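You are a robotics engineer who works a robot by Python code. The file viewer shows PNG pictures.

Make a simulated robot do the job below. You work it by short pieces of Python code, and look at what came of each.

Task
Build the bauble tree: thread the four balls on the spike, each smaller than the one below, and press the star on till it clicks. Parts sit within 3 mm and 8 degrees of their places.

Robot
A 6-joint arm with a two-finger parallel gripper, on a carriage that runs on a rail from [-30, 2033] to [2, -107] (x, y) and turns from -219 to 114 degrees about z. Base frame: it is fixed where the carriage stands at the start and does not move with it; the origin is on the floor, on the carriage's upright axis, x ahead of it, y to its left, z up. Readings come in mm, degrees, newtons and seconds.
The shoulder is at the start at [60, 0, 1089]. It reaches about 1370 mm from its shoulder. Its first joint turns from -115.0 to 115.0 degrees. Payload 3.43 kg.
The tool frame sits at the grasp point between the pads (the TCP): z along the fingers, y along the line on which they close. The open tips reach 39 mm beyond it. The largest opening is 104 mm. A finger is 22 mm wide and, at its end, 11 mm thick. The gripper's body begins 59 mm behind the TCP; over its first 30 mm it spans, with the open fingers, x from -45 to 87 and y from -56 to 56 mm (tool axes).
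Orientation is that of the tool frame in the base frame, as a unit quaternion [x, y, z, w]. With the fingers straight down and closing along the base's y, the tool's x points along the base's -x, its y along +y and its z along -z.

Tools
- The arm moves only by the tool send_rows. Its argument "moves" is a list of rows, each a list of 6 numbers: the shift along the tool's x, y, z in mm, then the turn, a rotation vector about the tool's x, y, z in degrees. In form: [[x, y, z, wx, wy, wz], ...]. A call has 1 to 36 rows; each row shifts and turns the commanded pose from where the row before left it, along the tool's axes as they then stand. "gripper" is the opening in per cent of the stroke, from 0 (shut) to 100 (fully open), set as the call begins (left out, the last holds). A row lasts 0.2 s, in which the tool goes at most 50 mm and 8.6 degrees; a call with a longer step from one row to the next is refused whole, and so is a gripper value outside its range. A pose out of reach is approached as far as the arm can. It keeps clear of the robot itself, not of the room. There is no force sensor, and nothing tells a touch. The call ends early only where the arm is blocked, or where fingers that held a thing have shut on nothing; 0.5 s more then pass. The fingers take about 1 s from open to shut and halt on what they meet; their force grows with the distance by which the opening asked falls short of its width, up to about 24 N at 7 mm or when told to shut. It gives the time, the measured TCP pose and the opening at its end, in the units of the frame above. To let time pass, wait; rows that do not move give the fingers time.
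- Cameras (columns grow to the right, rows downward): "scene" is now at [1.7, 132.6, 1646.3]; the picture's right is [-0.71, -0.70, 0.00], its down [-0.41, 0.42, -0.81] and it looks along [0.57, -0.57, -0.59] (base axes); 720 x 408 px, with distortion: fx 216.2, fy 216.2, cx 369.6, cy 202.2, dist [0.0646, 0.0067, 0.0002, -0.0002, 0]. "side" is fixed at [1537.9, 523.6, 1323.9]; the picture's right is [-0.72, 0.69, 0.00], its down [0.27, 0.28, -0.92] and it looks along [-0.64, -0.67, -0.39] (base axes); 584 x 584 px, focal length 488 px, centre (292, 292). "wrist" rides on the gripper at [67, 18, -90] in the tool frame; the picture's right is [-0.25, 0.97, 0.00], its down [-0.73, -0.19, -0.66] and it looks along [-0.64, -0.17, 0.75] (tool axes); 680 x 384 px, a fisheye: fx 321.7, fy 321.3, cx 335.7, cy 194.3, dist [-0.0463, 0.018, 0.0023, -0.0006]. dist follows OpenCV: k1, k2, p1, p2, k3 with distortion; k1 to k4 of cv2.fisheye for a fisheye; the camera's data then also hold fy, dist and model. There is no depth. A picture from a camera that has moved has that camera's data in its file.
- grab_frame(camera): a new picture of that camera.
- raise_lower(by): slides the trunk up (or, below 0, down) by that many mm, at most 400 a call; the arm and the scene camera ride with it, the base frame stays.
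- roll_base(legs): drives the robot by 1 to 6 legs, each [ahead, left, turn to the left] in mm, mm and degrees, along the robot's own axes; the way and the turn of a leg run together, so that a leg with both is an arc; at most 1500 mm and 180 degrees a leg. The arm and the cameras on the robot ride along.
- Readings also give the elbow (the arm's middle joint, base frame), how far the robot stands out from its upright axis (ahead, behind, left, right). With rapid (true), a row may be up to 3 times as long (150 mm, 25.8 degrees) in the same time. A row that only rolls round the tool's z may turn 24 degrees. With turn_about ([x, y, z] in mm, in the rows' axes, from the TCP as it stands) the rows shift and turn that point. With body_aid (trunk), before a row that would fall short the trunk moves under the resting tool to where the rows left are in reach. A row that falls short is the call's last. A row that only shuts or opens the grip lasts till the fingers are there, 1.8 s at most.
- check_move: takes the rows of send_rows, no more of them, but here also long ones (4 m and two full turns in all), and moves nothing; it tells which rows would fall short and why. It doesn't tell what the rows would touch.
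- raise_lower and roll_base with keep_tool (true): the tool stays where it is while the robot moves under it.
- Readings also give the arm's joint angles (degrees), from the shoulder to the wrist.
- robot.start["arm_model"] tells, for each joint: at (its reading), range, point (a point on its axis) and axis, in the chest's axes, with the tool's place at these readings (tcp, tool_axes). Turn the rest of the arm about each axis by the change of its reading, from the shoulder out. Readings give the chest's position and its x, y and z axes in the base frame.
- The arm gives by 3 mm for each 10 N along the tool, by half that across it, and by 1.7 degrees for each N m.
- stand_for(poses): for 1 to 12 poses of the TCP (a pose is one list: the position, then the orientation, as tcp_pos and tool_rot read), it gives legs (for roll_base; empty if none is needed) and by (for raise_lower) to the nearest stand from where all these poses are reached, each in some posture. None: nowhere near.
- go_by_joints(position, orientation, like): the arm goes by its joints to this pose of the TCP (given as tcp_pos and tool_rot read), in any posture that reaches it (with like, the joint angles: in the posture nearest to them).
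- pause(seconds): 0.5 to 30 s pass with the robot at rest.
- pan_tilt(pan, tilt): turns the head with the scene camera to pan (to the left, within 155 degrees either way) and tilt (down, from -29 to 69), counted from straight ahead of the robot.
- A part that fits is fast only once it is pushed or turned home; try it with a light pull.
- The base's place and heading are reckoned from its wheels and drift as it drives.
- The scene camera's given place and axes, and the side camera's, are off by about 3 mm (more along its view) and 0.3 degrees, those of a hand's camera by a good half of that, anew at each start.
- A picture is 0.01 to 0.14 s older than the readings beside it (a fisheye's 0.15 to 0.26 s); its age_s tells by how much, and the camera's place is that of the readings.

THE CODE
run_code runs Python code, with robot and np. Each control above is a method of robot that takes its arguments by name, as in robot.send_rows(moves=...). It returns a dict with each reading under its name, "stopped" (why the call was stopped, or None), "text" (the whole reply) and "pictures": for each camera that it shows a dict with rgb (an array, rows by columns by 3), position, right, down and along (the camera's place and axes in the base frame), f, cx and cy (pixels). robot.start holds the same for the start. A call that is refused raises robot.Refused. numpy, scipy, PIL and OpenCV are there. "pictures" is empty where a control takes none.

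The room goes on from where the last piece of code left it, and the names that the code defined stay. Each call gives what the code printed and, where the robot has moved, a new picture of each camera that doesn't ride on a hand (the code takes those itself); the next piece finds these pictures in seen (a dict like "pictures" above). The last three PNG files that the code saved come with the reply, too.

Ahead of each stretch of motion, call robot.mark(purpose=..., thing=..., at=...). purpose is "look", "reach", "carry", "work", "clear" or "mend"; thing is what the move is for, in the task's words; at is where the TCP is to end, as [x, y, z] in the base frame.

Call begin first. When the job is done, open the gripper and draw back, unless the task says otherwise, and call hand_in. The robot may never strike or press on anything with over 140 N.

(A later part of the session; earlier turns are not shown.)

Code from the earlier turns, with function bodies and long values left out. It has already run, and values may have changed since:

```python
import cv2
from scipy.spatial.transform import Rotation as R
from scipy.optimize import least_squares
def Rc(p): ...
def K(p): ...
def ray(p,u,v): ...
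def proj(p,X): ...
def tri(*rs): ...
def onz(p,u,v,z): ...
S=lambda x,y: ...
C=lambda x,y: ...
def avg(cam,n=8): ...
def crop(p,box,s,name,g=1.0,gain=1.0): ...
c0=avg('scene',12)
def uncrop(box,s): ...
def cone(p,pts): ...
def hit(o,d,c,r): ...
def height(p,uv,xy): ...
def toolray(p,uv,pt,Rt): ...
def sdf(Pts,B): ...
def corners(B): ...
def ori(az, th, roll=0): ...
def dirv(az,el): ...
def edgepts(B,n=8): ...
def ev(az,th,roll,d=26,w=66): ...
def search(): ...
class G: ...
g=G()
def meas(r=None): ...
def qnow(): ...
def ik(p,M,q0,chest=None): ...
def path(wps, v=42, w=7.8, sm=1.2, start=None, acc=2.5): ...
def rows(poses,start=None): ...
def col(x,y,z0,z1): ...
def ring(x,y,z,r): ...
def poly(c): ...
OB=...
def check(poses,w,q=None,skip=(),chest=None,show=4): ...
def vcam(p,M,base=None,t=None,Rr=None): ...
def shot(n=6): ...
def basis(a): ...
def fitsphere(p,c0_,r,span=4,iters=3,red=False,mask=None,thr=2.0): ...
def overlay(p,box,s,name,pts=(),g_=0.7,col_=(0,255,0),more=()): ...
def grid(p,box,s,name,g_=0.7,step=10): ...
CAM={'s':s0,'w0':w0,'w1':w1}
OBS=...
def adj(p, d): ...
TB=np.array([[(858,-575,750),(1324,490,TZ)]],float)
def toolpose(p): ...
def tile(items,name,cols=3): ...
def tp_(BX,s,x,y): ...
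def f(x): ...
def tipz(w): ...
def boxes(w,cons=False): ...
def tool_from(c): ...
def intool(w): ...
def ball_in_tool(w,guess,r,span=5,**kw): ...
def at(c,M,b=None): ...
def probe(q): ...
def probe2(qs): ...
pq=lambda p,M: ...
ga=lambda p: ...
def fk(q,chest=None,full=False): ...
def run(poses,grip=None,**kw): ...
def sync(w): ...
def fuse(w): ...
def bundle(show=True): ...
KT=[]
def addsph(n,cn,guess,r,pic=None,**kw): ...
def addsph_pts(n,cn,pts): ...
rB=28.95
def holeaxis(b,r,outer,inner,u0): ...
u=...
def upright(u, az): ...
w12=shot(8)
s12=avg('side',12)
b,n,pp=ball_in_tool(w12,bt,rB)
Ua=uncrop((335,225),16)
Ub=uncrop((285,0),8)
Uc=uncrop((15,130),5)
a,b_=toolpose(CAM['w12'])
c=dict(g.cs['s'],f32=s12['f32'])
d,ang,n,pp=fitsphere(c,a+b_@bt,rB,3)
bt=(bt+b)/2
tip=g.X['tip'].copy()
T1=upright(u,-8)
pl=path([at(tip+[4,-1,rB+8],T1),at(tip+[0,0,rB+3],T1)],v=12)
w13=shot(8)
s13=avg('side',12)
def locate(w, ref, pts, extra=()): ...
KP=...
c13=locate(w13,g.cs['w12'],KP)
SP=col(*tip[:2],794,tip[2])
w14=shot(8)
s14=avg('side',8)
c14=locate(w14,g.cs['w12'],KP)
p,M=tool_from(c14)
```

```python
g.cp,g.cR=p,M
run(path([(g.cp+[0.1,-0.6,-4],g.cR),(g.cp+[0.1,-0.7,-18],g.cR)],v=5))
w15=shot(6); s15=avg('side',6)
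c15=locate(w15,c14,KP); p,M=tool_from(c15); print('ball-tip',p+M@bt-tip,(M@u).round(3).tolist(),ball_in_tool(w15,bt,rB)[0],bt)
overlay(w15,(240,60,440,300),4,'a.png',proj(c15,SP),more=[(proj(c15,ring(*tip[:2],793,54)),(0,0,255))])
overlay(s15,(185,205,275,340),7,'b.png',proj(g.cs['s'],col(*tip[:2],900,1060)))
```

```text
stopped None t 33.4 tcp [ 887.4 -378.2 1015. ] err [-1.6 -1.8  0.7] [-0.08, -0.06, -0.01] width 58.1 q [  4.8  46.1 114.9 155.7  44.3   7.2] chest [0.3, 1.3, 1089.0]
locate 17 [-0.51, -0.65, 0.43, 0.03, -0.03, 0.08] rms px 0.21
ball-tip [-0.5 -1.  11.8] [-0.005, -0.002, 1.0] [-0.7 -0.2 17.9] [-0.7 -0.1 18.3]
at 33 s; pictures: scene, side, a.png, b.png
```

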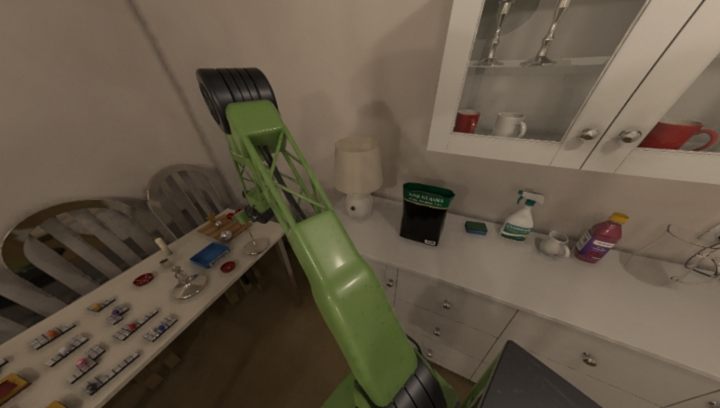

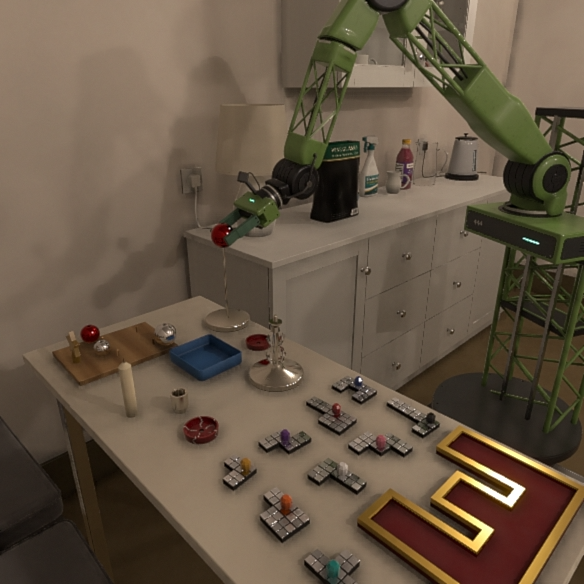

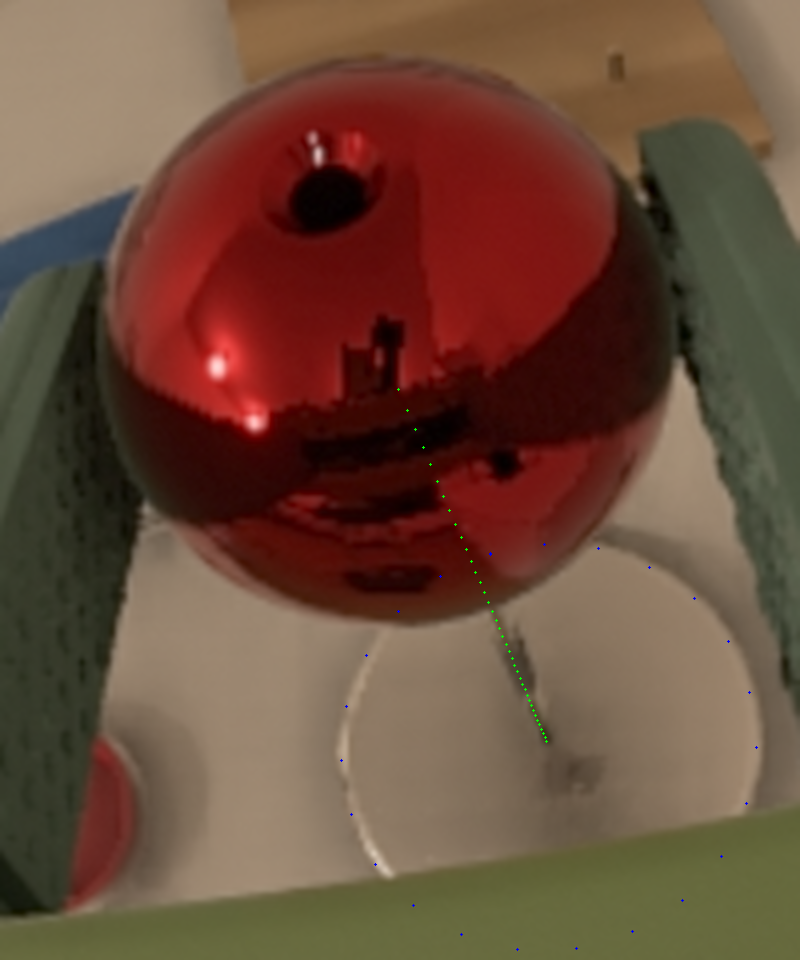

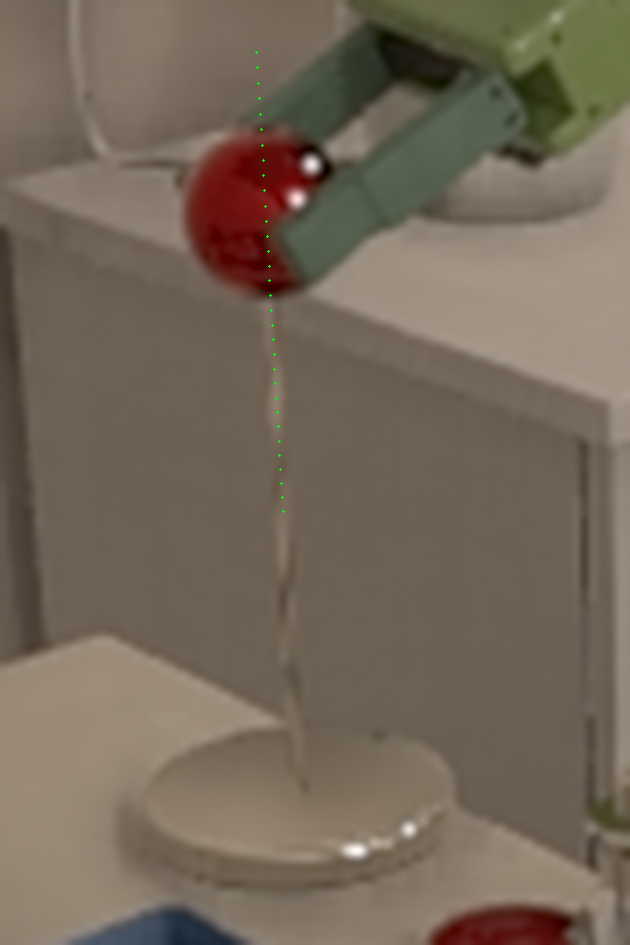

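```python
g.cp,g.cR=p,M
run(path([(g.cp+[0.9,0.5,-6],g.cR),(g.cp+[0.9,0.6,-62],g.cR)],v=11))
w16=shot(6); s16=avg('side',6)
c16=locate(w16,c15,KP); p,M=tool_from(c16); print('ball-tip',p+M@bt-tip,(M@u).round(3).tolist(),ball_in_tool(w16,bt,rB)[0],bt)
overlay(w16,(220,0,450,300),4,'a.png',proj(c16,SP),more=[(proj(c16,ring(*tip[:2],793,54)),(0,0,255)),(proj(g.ct,bt+np.arange(28,60,2)[:,None]*u),(255,255,0))])
overlay(s16,(185,205,275,340),7,'b.png',proj(g.cs['s'],col(*tip[:2],900,1060)))
```

```text
stopped None t 35.5 tcp [ 888.9 -377.2  952. ] err [-0.6 -0.2 -0.6] [-0.26, 0.5, 0.13] width 58.1 q [  4.7  51.  114.5 157.6  48.1   4.4] chest [0.3, 1.4, 1089.0]
locate 13 [0.37, -0.55, -0.01, 0.01, 0.01, 0.18] rms px 0.23
ball-tip [  0.7  -1.1 -50.5] [0.003, 0.001, 1.0] [-0.4 -0.1 17.7] [-0.7 -0.1 18.3]
at 36 s; pictures: scene, side, a.png, b.png
```

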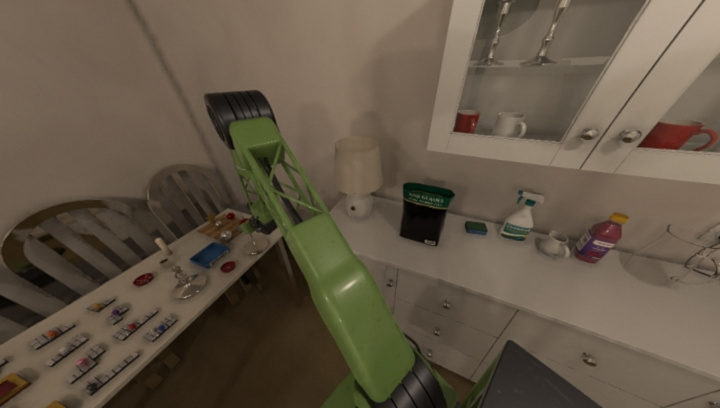

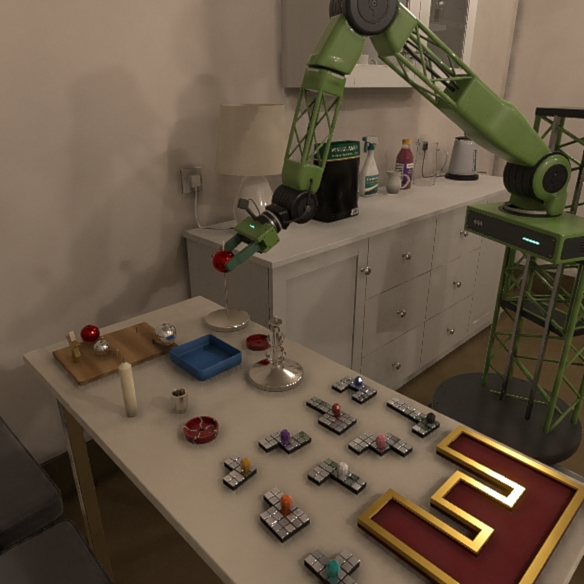

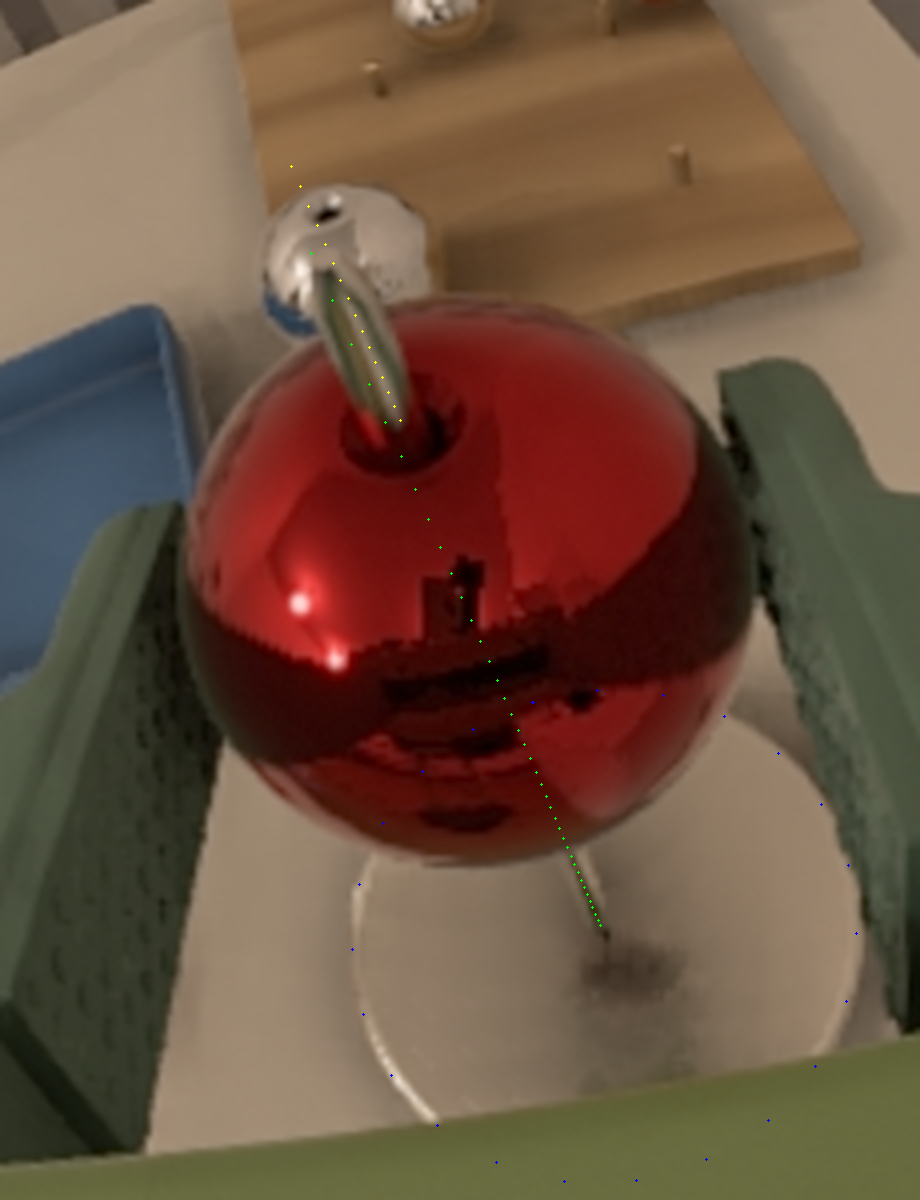

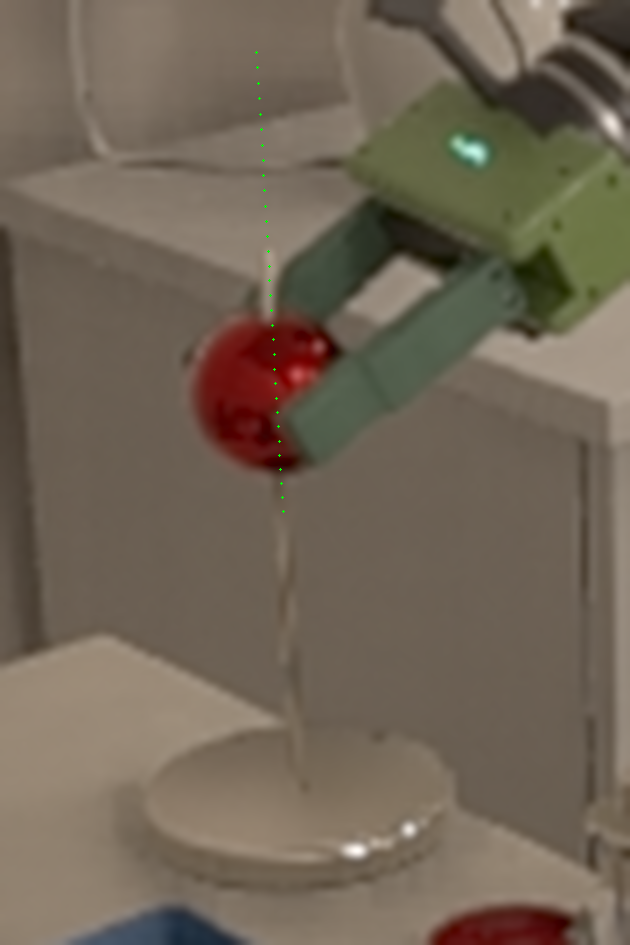

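```python
g.cp,g.cR=p,M
pl=path([(g.cp+[0,0.4,-10],g.cR),(g.cp+[0,0.4,-120.5],g.cR)],v=15,acc=4)
check(pl,58,show=0)
run(pl)
w17=shot(6); s17=avg('side',6)
c17=locate(w17,c16,KP); p,M=tool_from(c17); print('ball-tip',p+M@bt-tip,(M@u).round(3).tolist(),ball_in_tool(w17,bt,rB)[0],bt)
overlay(w17,(0,0,680,384),2,'a.png',more=[(proj(c17,ring(*tip[:2],793,54)),(0,0,255))])
crop(s17,(175,225,315,345),7,'b.png',0.7)
```

```text
12 [ 889.9 -377.3  832. ] [  4.7  60.8 112.3 159.9  55.2   0.9] 
n 13 max joint step 1.1 {'spike': (25, 1, 'hand'), 'stand': (20, 12, 'hand'), 'table': (28, 12)}
stopped None t 38.3 tcp [ 887.4 -377.1  838. ] err [-2.5  0.2  6. ] [-0.17, -0.63, -0.01] width 58.1 q [  4.6  60.6 112.8 160.   55.9   0.7] chest [-0.8, 0.2, 1089.6]
locate 5 [0.9, -0.34, 0.02, 0.01, 0.03, 0.08] rms px 0.94
ball-tip [  -1.1   -1.6 -165.2] [-0.008, 0.004, 1.0] [-0.7  0.  17.8] [-0.7 -0.1 18.3]
at 38 s; pictures: scene, side, a.png, b.png
```

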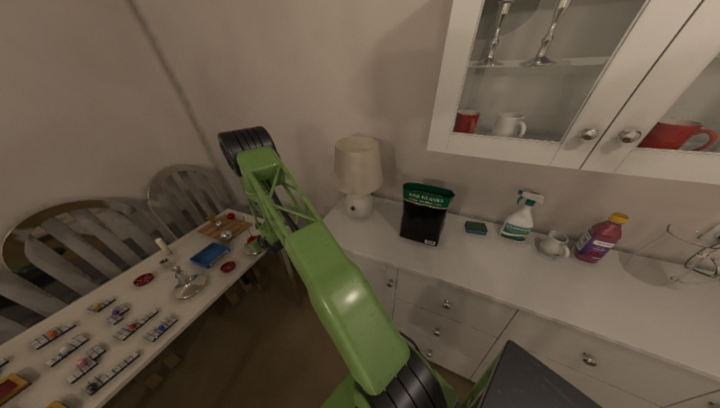

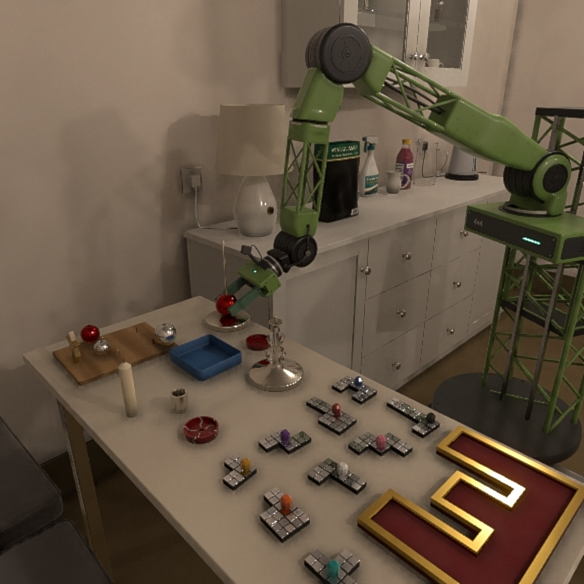

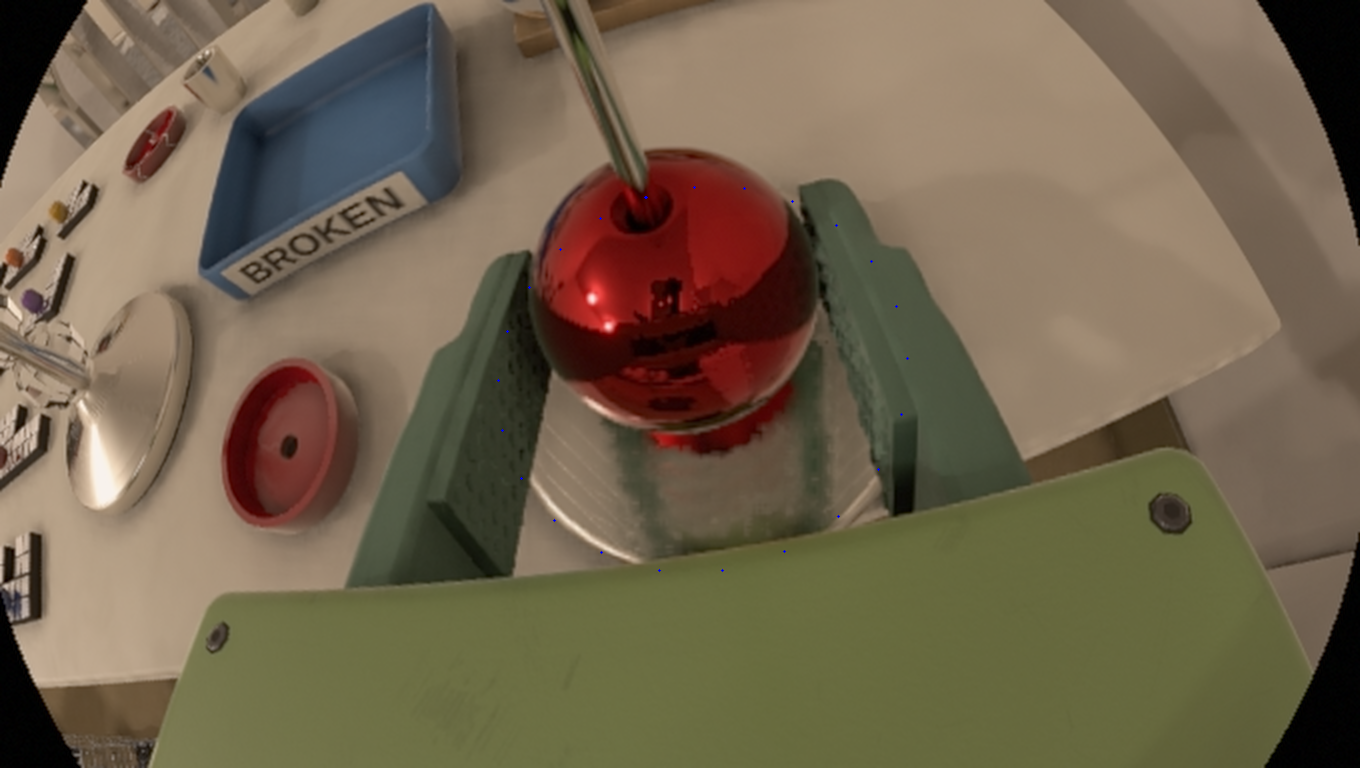

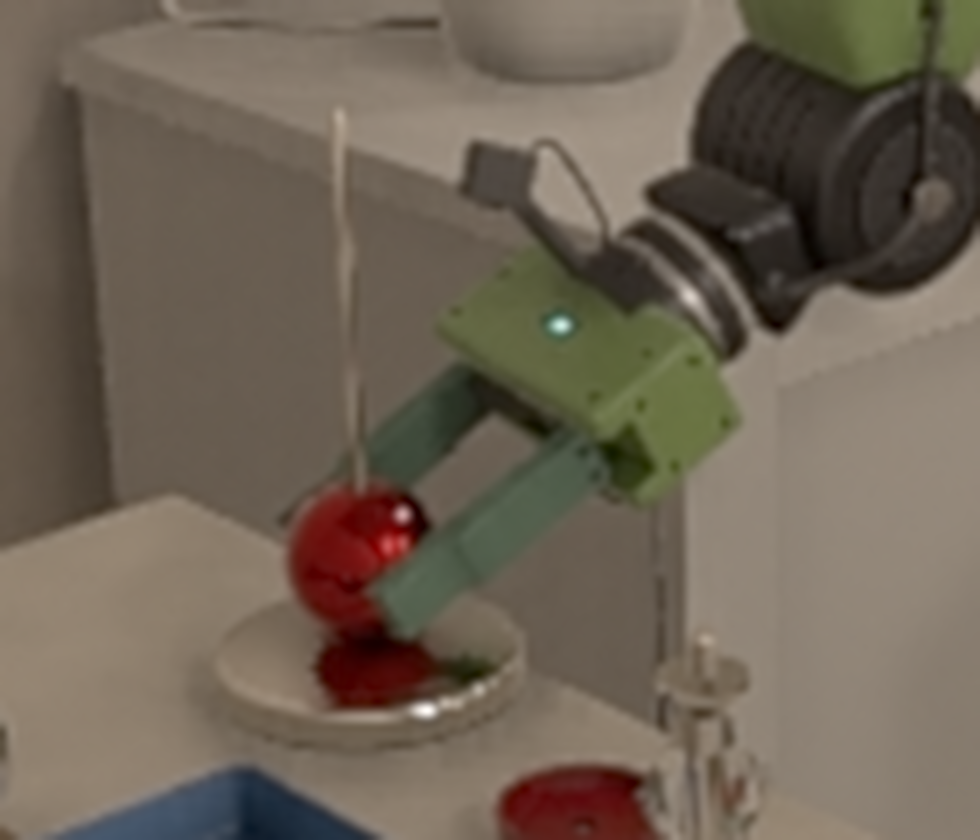

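```python
robot.mark(purpose='clear',thing='largest ball',at=[float(x) for x in g.cp+[0,0,6]])
run([(g.cp+[0,0,5.5],g.cR)])
run([(g.cp,g.cR)],grip=72)
w18=shot(6); s18=avg('side',8)
b,n,pp=ball_in_tool(w18,bt,rB,span=8); a_,M=toolpose(fuse(w18)); print(b,n,a_+M@b)
overlay(w18,(0,0,680,384),2,'a.png',pp)
crop(s18,(175,225,315,345),7,'b.png',0.7)
cn=avg('scene',4)
print('lamp',tri(ray(g.cs['s'],254,140),ray(c0,430,166)),tri(ray(g.cs['s'],256,205),ray(c0,422,203)))
```

```text
stopped None t 38.7 tcp [ 887.6 -377.1  838.1] err [-2.3  0.2  0.6] [-0.1, -0.22, 0.14] width 58.1 q [  4.6  60.4 112.7 160.   55.4   0.7] chest [-0.4, -0.0, 1089.1]
stopped None t 39.3 tcp [ 887.8 -377.   838.2] err [-2.1  0.3  0.7] [0.33, 0.07, 0.12] width 71.5 q [  4.6  60.3 112.7 159.6  55.    1.3] chest [-0.2, 0.5, 1089.0]
[-1.2  0.  19.4] 120 [ 904.8 -379.1  828.1]
lamp (array([ 478.5, -771.5, 1158.7]), [1.8, 1.8]) (array([ 481.1, -762.9,  940.8]), [6.8, 6.8])
at 39 s; pictures: scene, side, a.png, b.png
```

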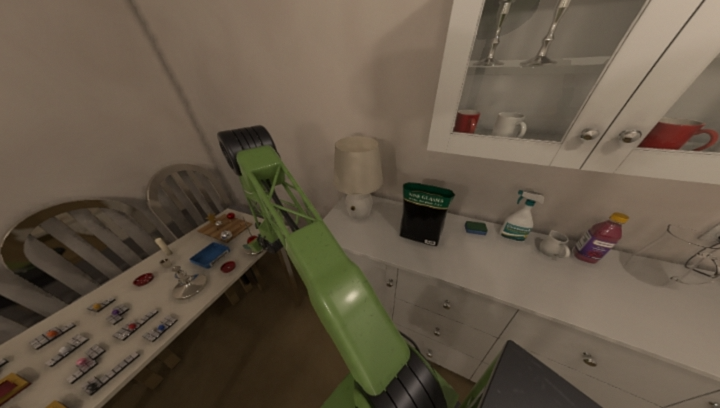

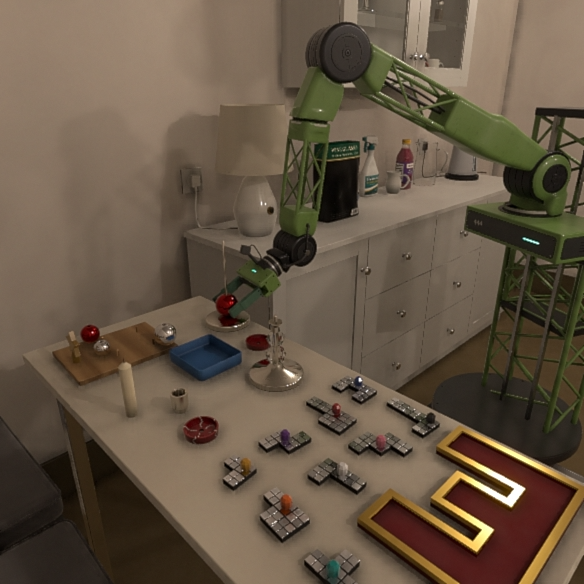

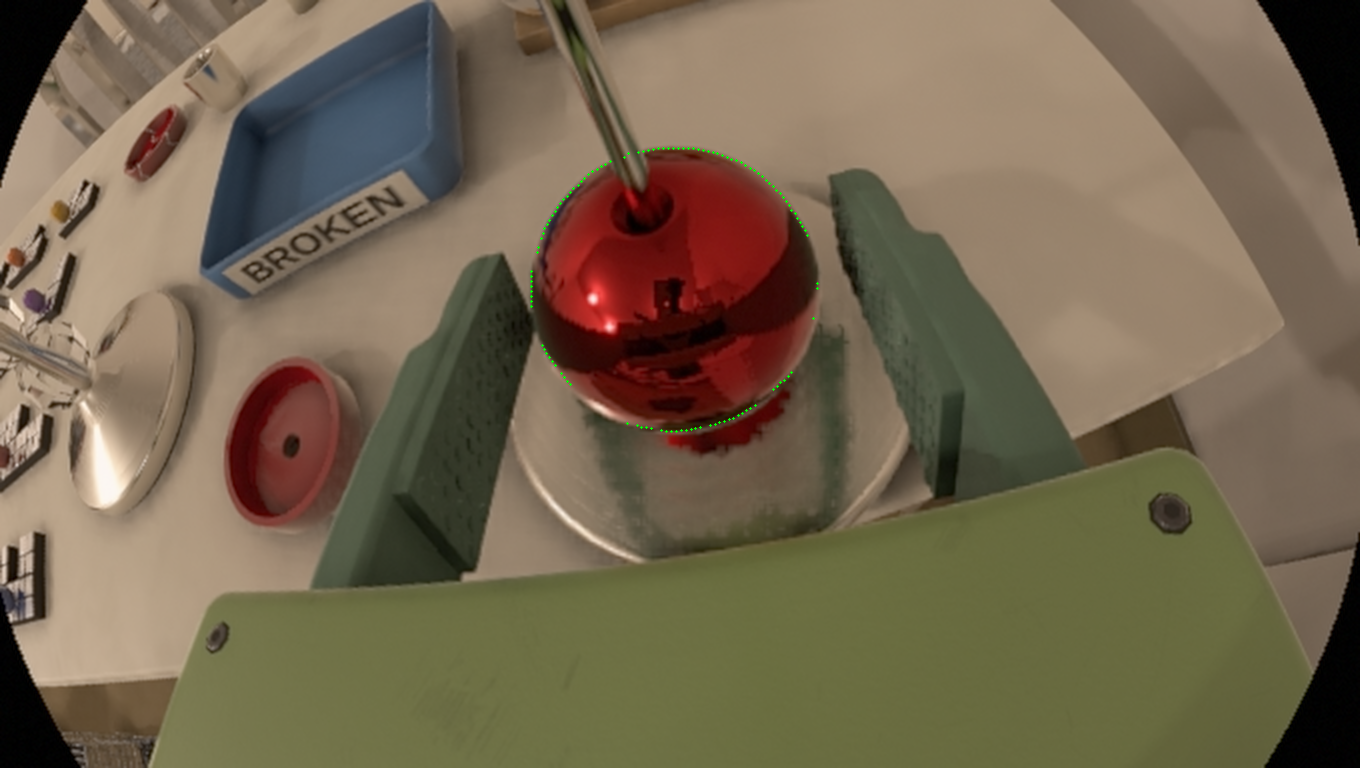

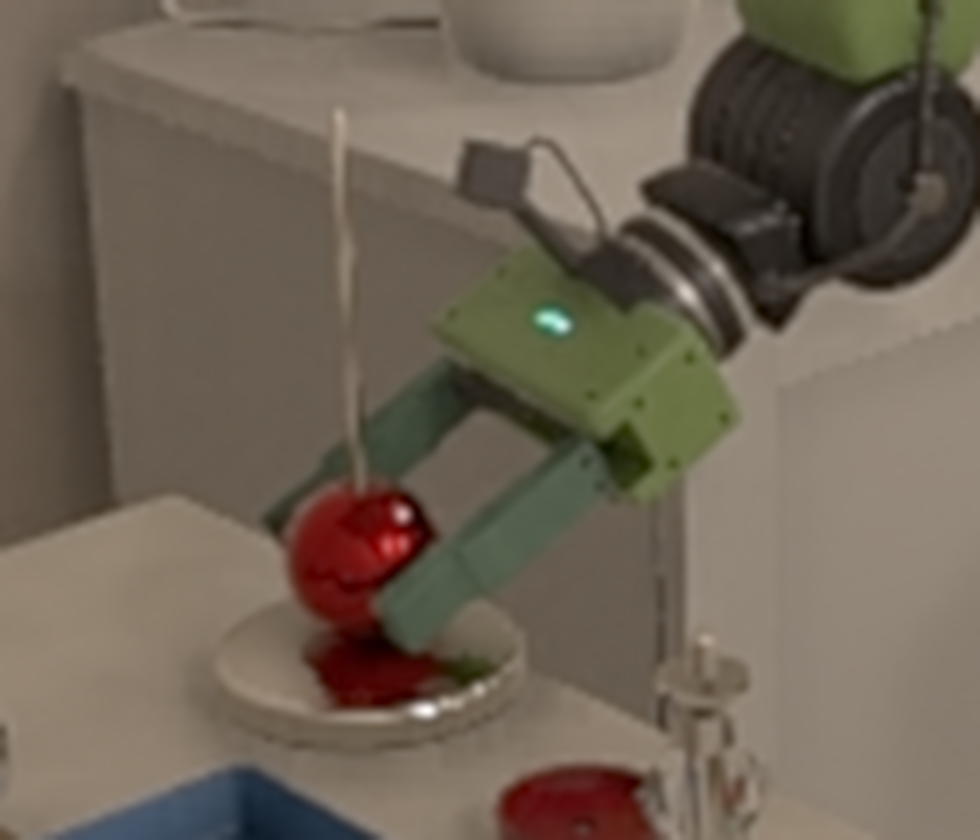

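```python
TZ=779.5;TB[0,1,2]=TZ; BZ=791.5
tip=np.array([905.2,-379.2,996.0]); z1=828.3
cS1=np.array([1082.5,-368.2,816.5]);cR2=np.array([1200.3,-493.4,812.8]);cS3=np.array([1205,-421.2,808.5])
OB.update(spike=(col(*tip[:2],800,997),2.5),stand=(ring(*tip[:2],793,54),0),B=(np.array([[*tip[:2],z1]]),29),S1=(cS1[None],25),R2=(cR2[None],21),S3=(cS3[None],17),
 pins=(np.concatenate([col(x,y,792,805) for x,y in [(1103.5,-465.7),(1183,-469),(1183.7,-392),(1104,-388.6)]]),2.5),lamp=(col(480,-770,900,1270),130),star=(np.array([[1258,-432,832.]]),31))
G2=ori(72,33,180); b2=np.array([-3,0,20.])
pre=at(cS1-dirv(72,0)*22+[0,0,42],G2,b2)
cN=g.cp+g.cR@b2
pl=path([at(cN+[-18,2,45],g.cR,b2),at([885,-385,985],ori(8,31,180),b2),at([905,-395,1040],ori(20,33,180),b2),at([1030,-410,1010],ori(55,33,180),b2),at([1068,-400,915],G2,b2),pre],v=42,w=7,sm=1.5)
q=check(pl,68,show=3)
check(path([at(cS1,G2,b2)],start=pre,v=12),64,q)
print(robot.check_move(moves=rows(pl+[at(cS1,G2,b2)]))['text'])
```

```text
0 [ 887.3 -377.1  844.9] [  4.7  59.7 113.  159.6  54.7   1.1] 
3 [ 871.  -381.5  941.8] [  7.5  51.4 114.5 144.7  48.3   8.3] 
6 [ 890.1 -397.6 1037.7] [ 10.8  46.1 105.2 107.3  43.5  32.9] 
9 [ 957.1 -411.5 1038.2] [11.1 52.3 87.1 79.4 53.8 49.7] 
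12 [1025.8 -420.1 1004.9] [ 9.9 63.  63.8 62.8 70.6 58. ] 
15 [1065.9 -409.   902.3] [ 8.1 76.4 43.3 55.8 83.  59. ] 
17 [1071.  -403.5  871.9] [ 7.7 78.8 41.1 55.8 83.  58.7] 
n 18 max joint step 13.3 {'spike': (23, 6, 'hand'), 'stand': (27, 0, 'hand'), 'S1': (22, 17, 'hand'), 'board': (59, 17, 'hand'), 'B': (4, 0, 'hand'), 'pins': (38, 17, 'hand'), 'table': (39, 0)}
0 [1071.3 -402.6  870. ] [ 7.6 78.9 41.1 55.8 82.9 58.6] 
4 [1076.6 -386.3  837.4] [ 6.7 80.6 41.1 56.4 81.4 57.7] 
6 [1077.8 -382.6  829.9] [ 6.5 81.  41.  56.5 81.  57.5] 
n 7 max joint step 0.5 {'spike': (44, 6, 'arm'), 'tray': (33, 6, 'hand'), 'S1': (7, 3, 'hand'), 'board': (19, 6, 'hand'), 'pins': (8, 5, 'hand'), 'table': (24, 6)}
every row is in reach
at 39 s; pictures: scene, side
```

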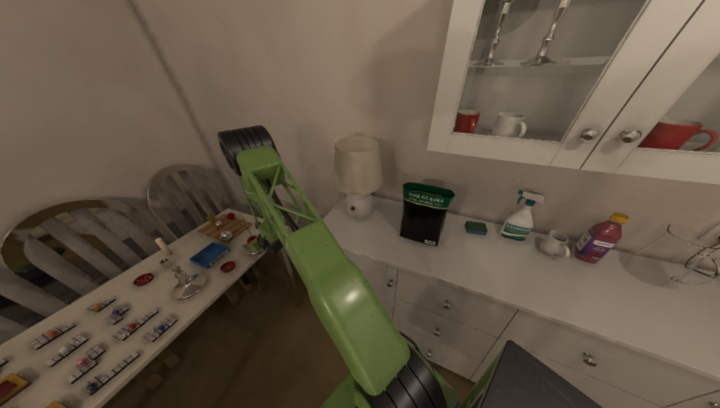

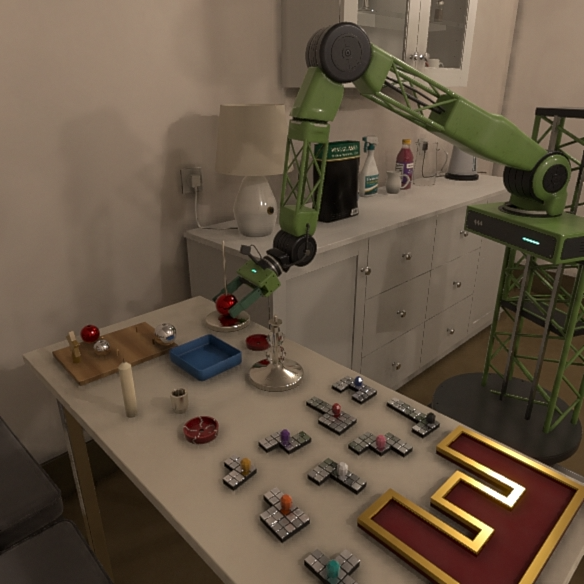

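```python
sync(w18)
cN=g.cp+g.cR@b2
pl=path([at(cN+[-18,2,45],g.cR,b2),at([882,-381,990],ori(8,31,180),b2),at([905,-392,1048],ori(20,33,180),b2),at([1030,-410,1015],ori(55,33,180),b2),at([1068,-400,915],G2,b2),pre],v=42,w=7,sm=1.5)
robot.mark(purpose='reach',thing='second ball',at=[float(x) for x in at(cS1,G2,b2)[0]])
run(pl)
w19=shot(8); s19=avg('side',6); print(toolpose(w19)[0]-g.cp)
c=adj(fuse(w19),g.dw); a,ang,n,pp=fitsphere(c,cS1,25,span=7); o=c['position']; t=(o[2]-BZ+.5)/(np.sin(ang)-a[2]); print(n,o+a*t,t*np.sin(ang))
overlay(w19,(0,0,680,384),2,'a.png',pp,more=[(proj(c,KP),(0,0,255))])
```

```text
stopped None t 43.4 tcp [1068.2 -405.8  871.7] err [-2.8 -2.3 -0.2] [-0.1, -0.07, 0.1] width 71.5 q [ 7.8 78.7 41.5 55.8 82.9 58.3] chest [-0.4, 0.5, 1089.1]
[-1.9 -2.2  0.9]
156 [1081.4 -369.2  816.2] 25.186717364299145
at 43 s; pictures: scene, side, a.png
```

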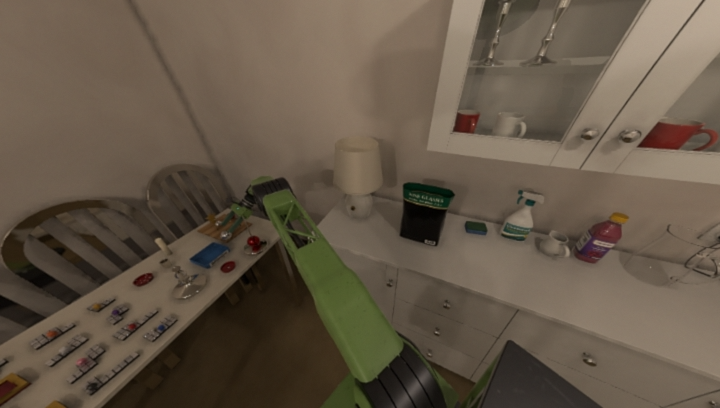

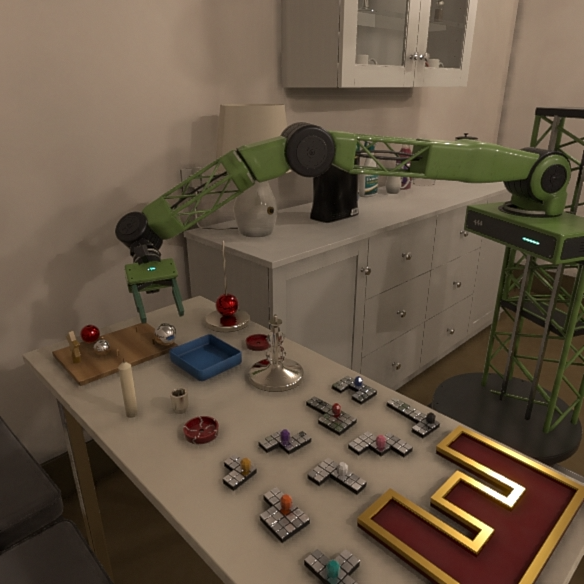

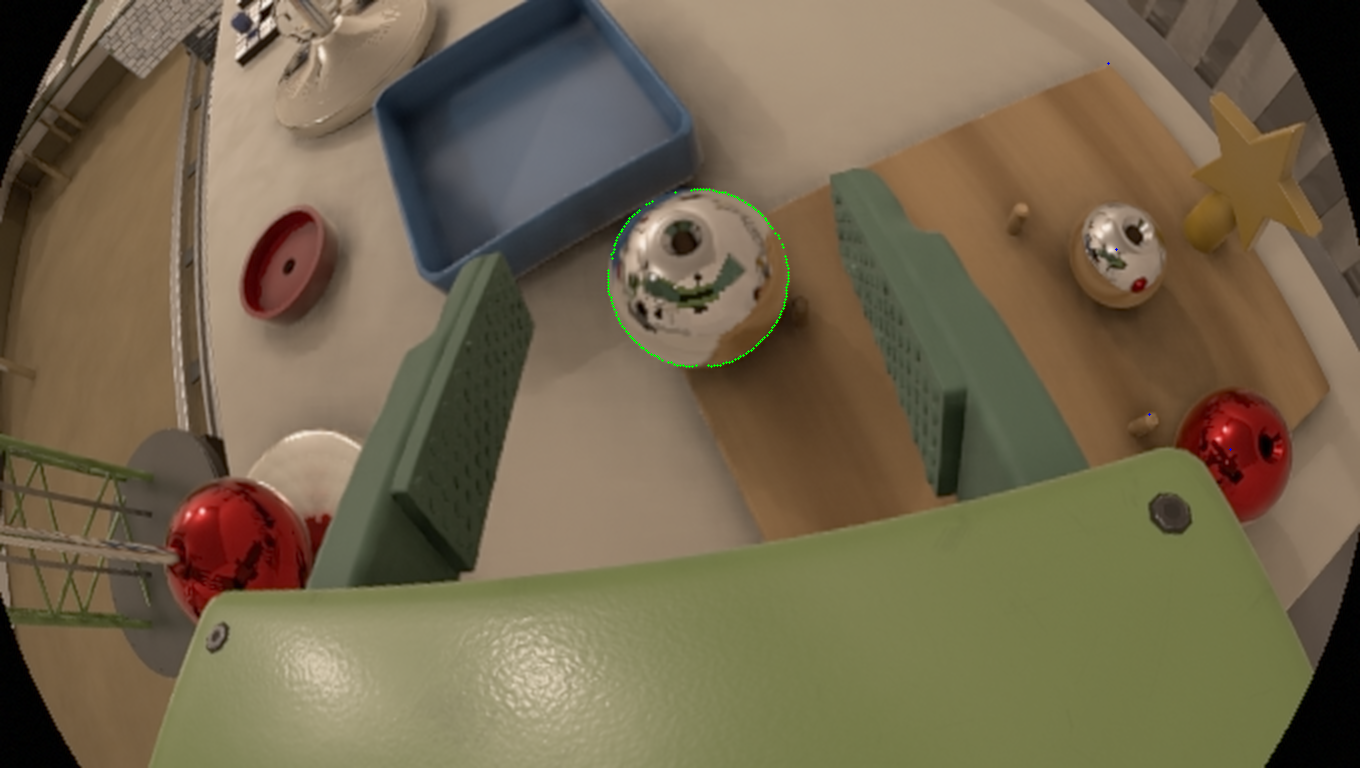

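```python
g.cp,g.cR=tool_from(c); cS1=o+a*t
run(path([at(cS1,G2,b2)],v=15),grip=62)
w20=shot(8); b,n,pp=ball_in_tool(w20,b2,25.1,span=9); print(b,n)
overlay(w20,(0,0,680,384),2,'a.png',pp)
crop(w19,(490,20,680,270),5,'b.png',0.7)
```

```text
stopped None t 44.9 tcp [1078.4 -381.6  827.7] err [ 1.7  2.  -1.9] [-0.19, -0.13, 0.05] width 61.4 q [ 6.4 81.1 41.1 56.6 80.9 57.2] chest [-0.2, 0.4, 1089.1]
[-3.1 -1.2 17.2] 145
at 45 s; pictures: scene, side, a.png, b.png
```

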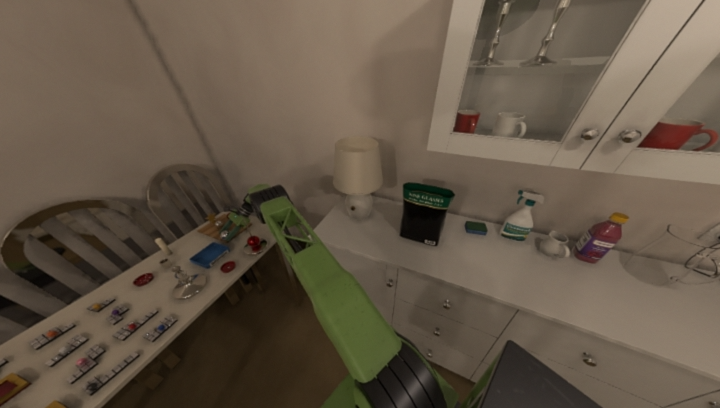

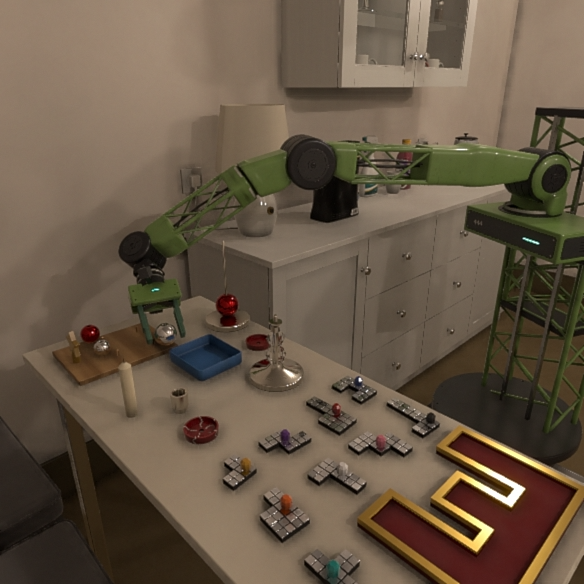

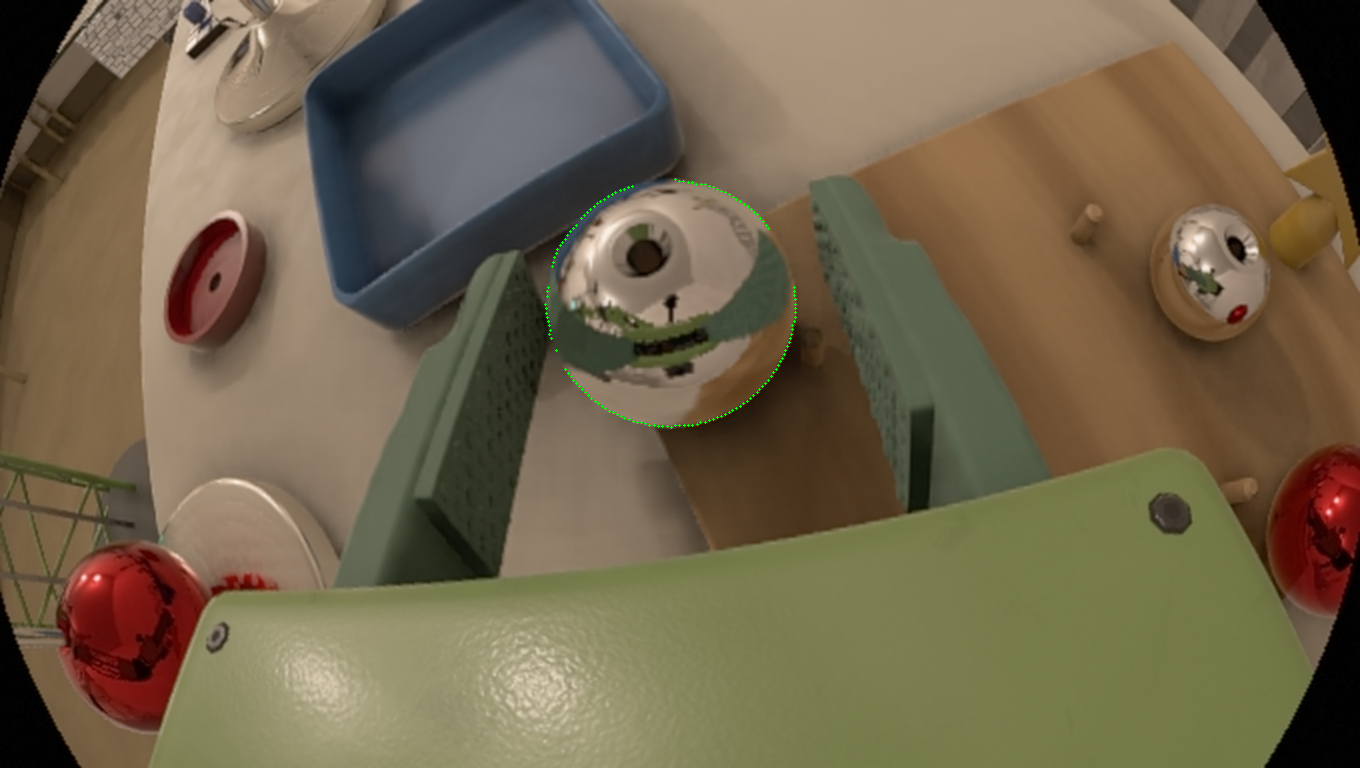

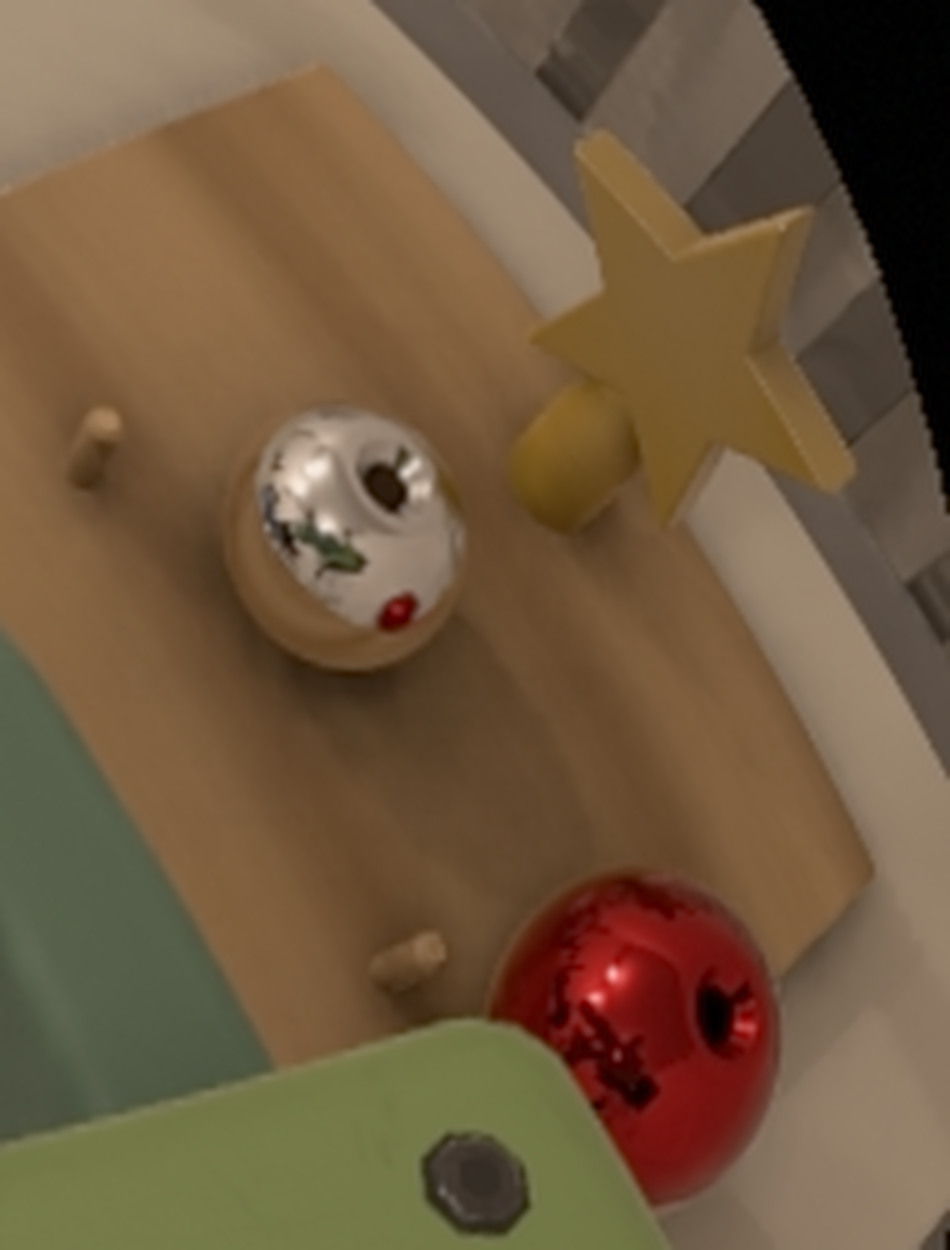

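```python
run([(g.cp+g.cR@[0,-1.1,0],g.cR)])
run([(g.cp,g.cR)],grip=45)
w21=shot(8); r2=g.r['width']/2; bt,n,pp=ball_in_tool(w21,b,r2,span=6); print(bt,n)
def holering(b,u,r):
    e1,e2=basis(u);t=np.linspace(0,6.283,40)[:,None];h=np.sqrt(r*r-5.33**2);cir=np.cos(t)*e1+np.sin(t)*e2
    return np.r_[b+u*h+5.33*cir,b+u*(h-2.35)+3.26*cir]
u=toolpose(fuse(w21))[1].T@[0,0,1.]
overlay(w21,(265,80,410,225),7,'a.png',pp,more=[(proj(g.ct,holering(bt,u,r2)),(255,0,0))])
```

```text
stopped None t 45.4 tcp [1076.4 -382.7  829.6] err [0.8 0.6 0. ] [-0.19, -0.13, 0.05] width 61.4 q [ 6.5 80.9 41.3 56.6 80.8 57.1] chest [-0.3, 0.5, 1089.1]
stopped None t 46.1 tcp [1076.5 -382.7  829.4] err [ 0.9  0.6 -0.2] [-0.19, -0.13, 0.05] width 49.2 q [ 6.5 80.9 41.3 56.6 80.8 57.1] chest [-0.2, 0.4, 1089.1]
[-2.1  0.4 15.1] 148
at 46 s; pictures: scene, side, a.png
```

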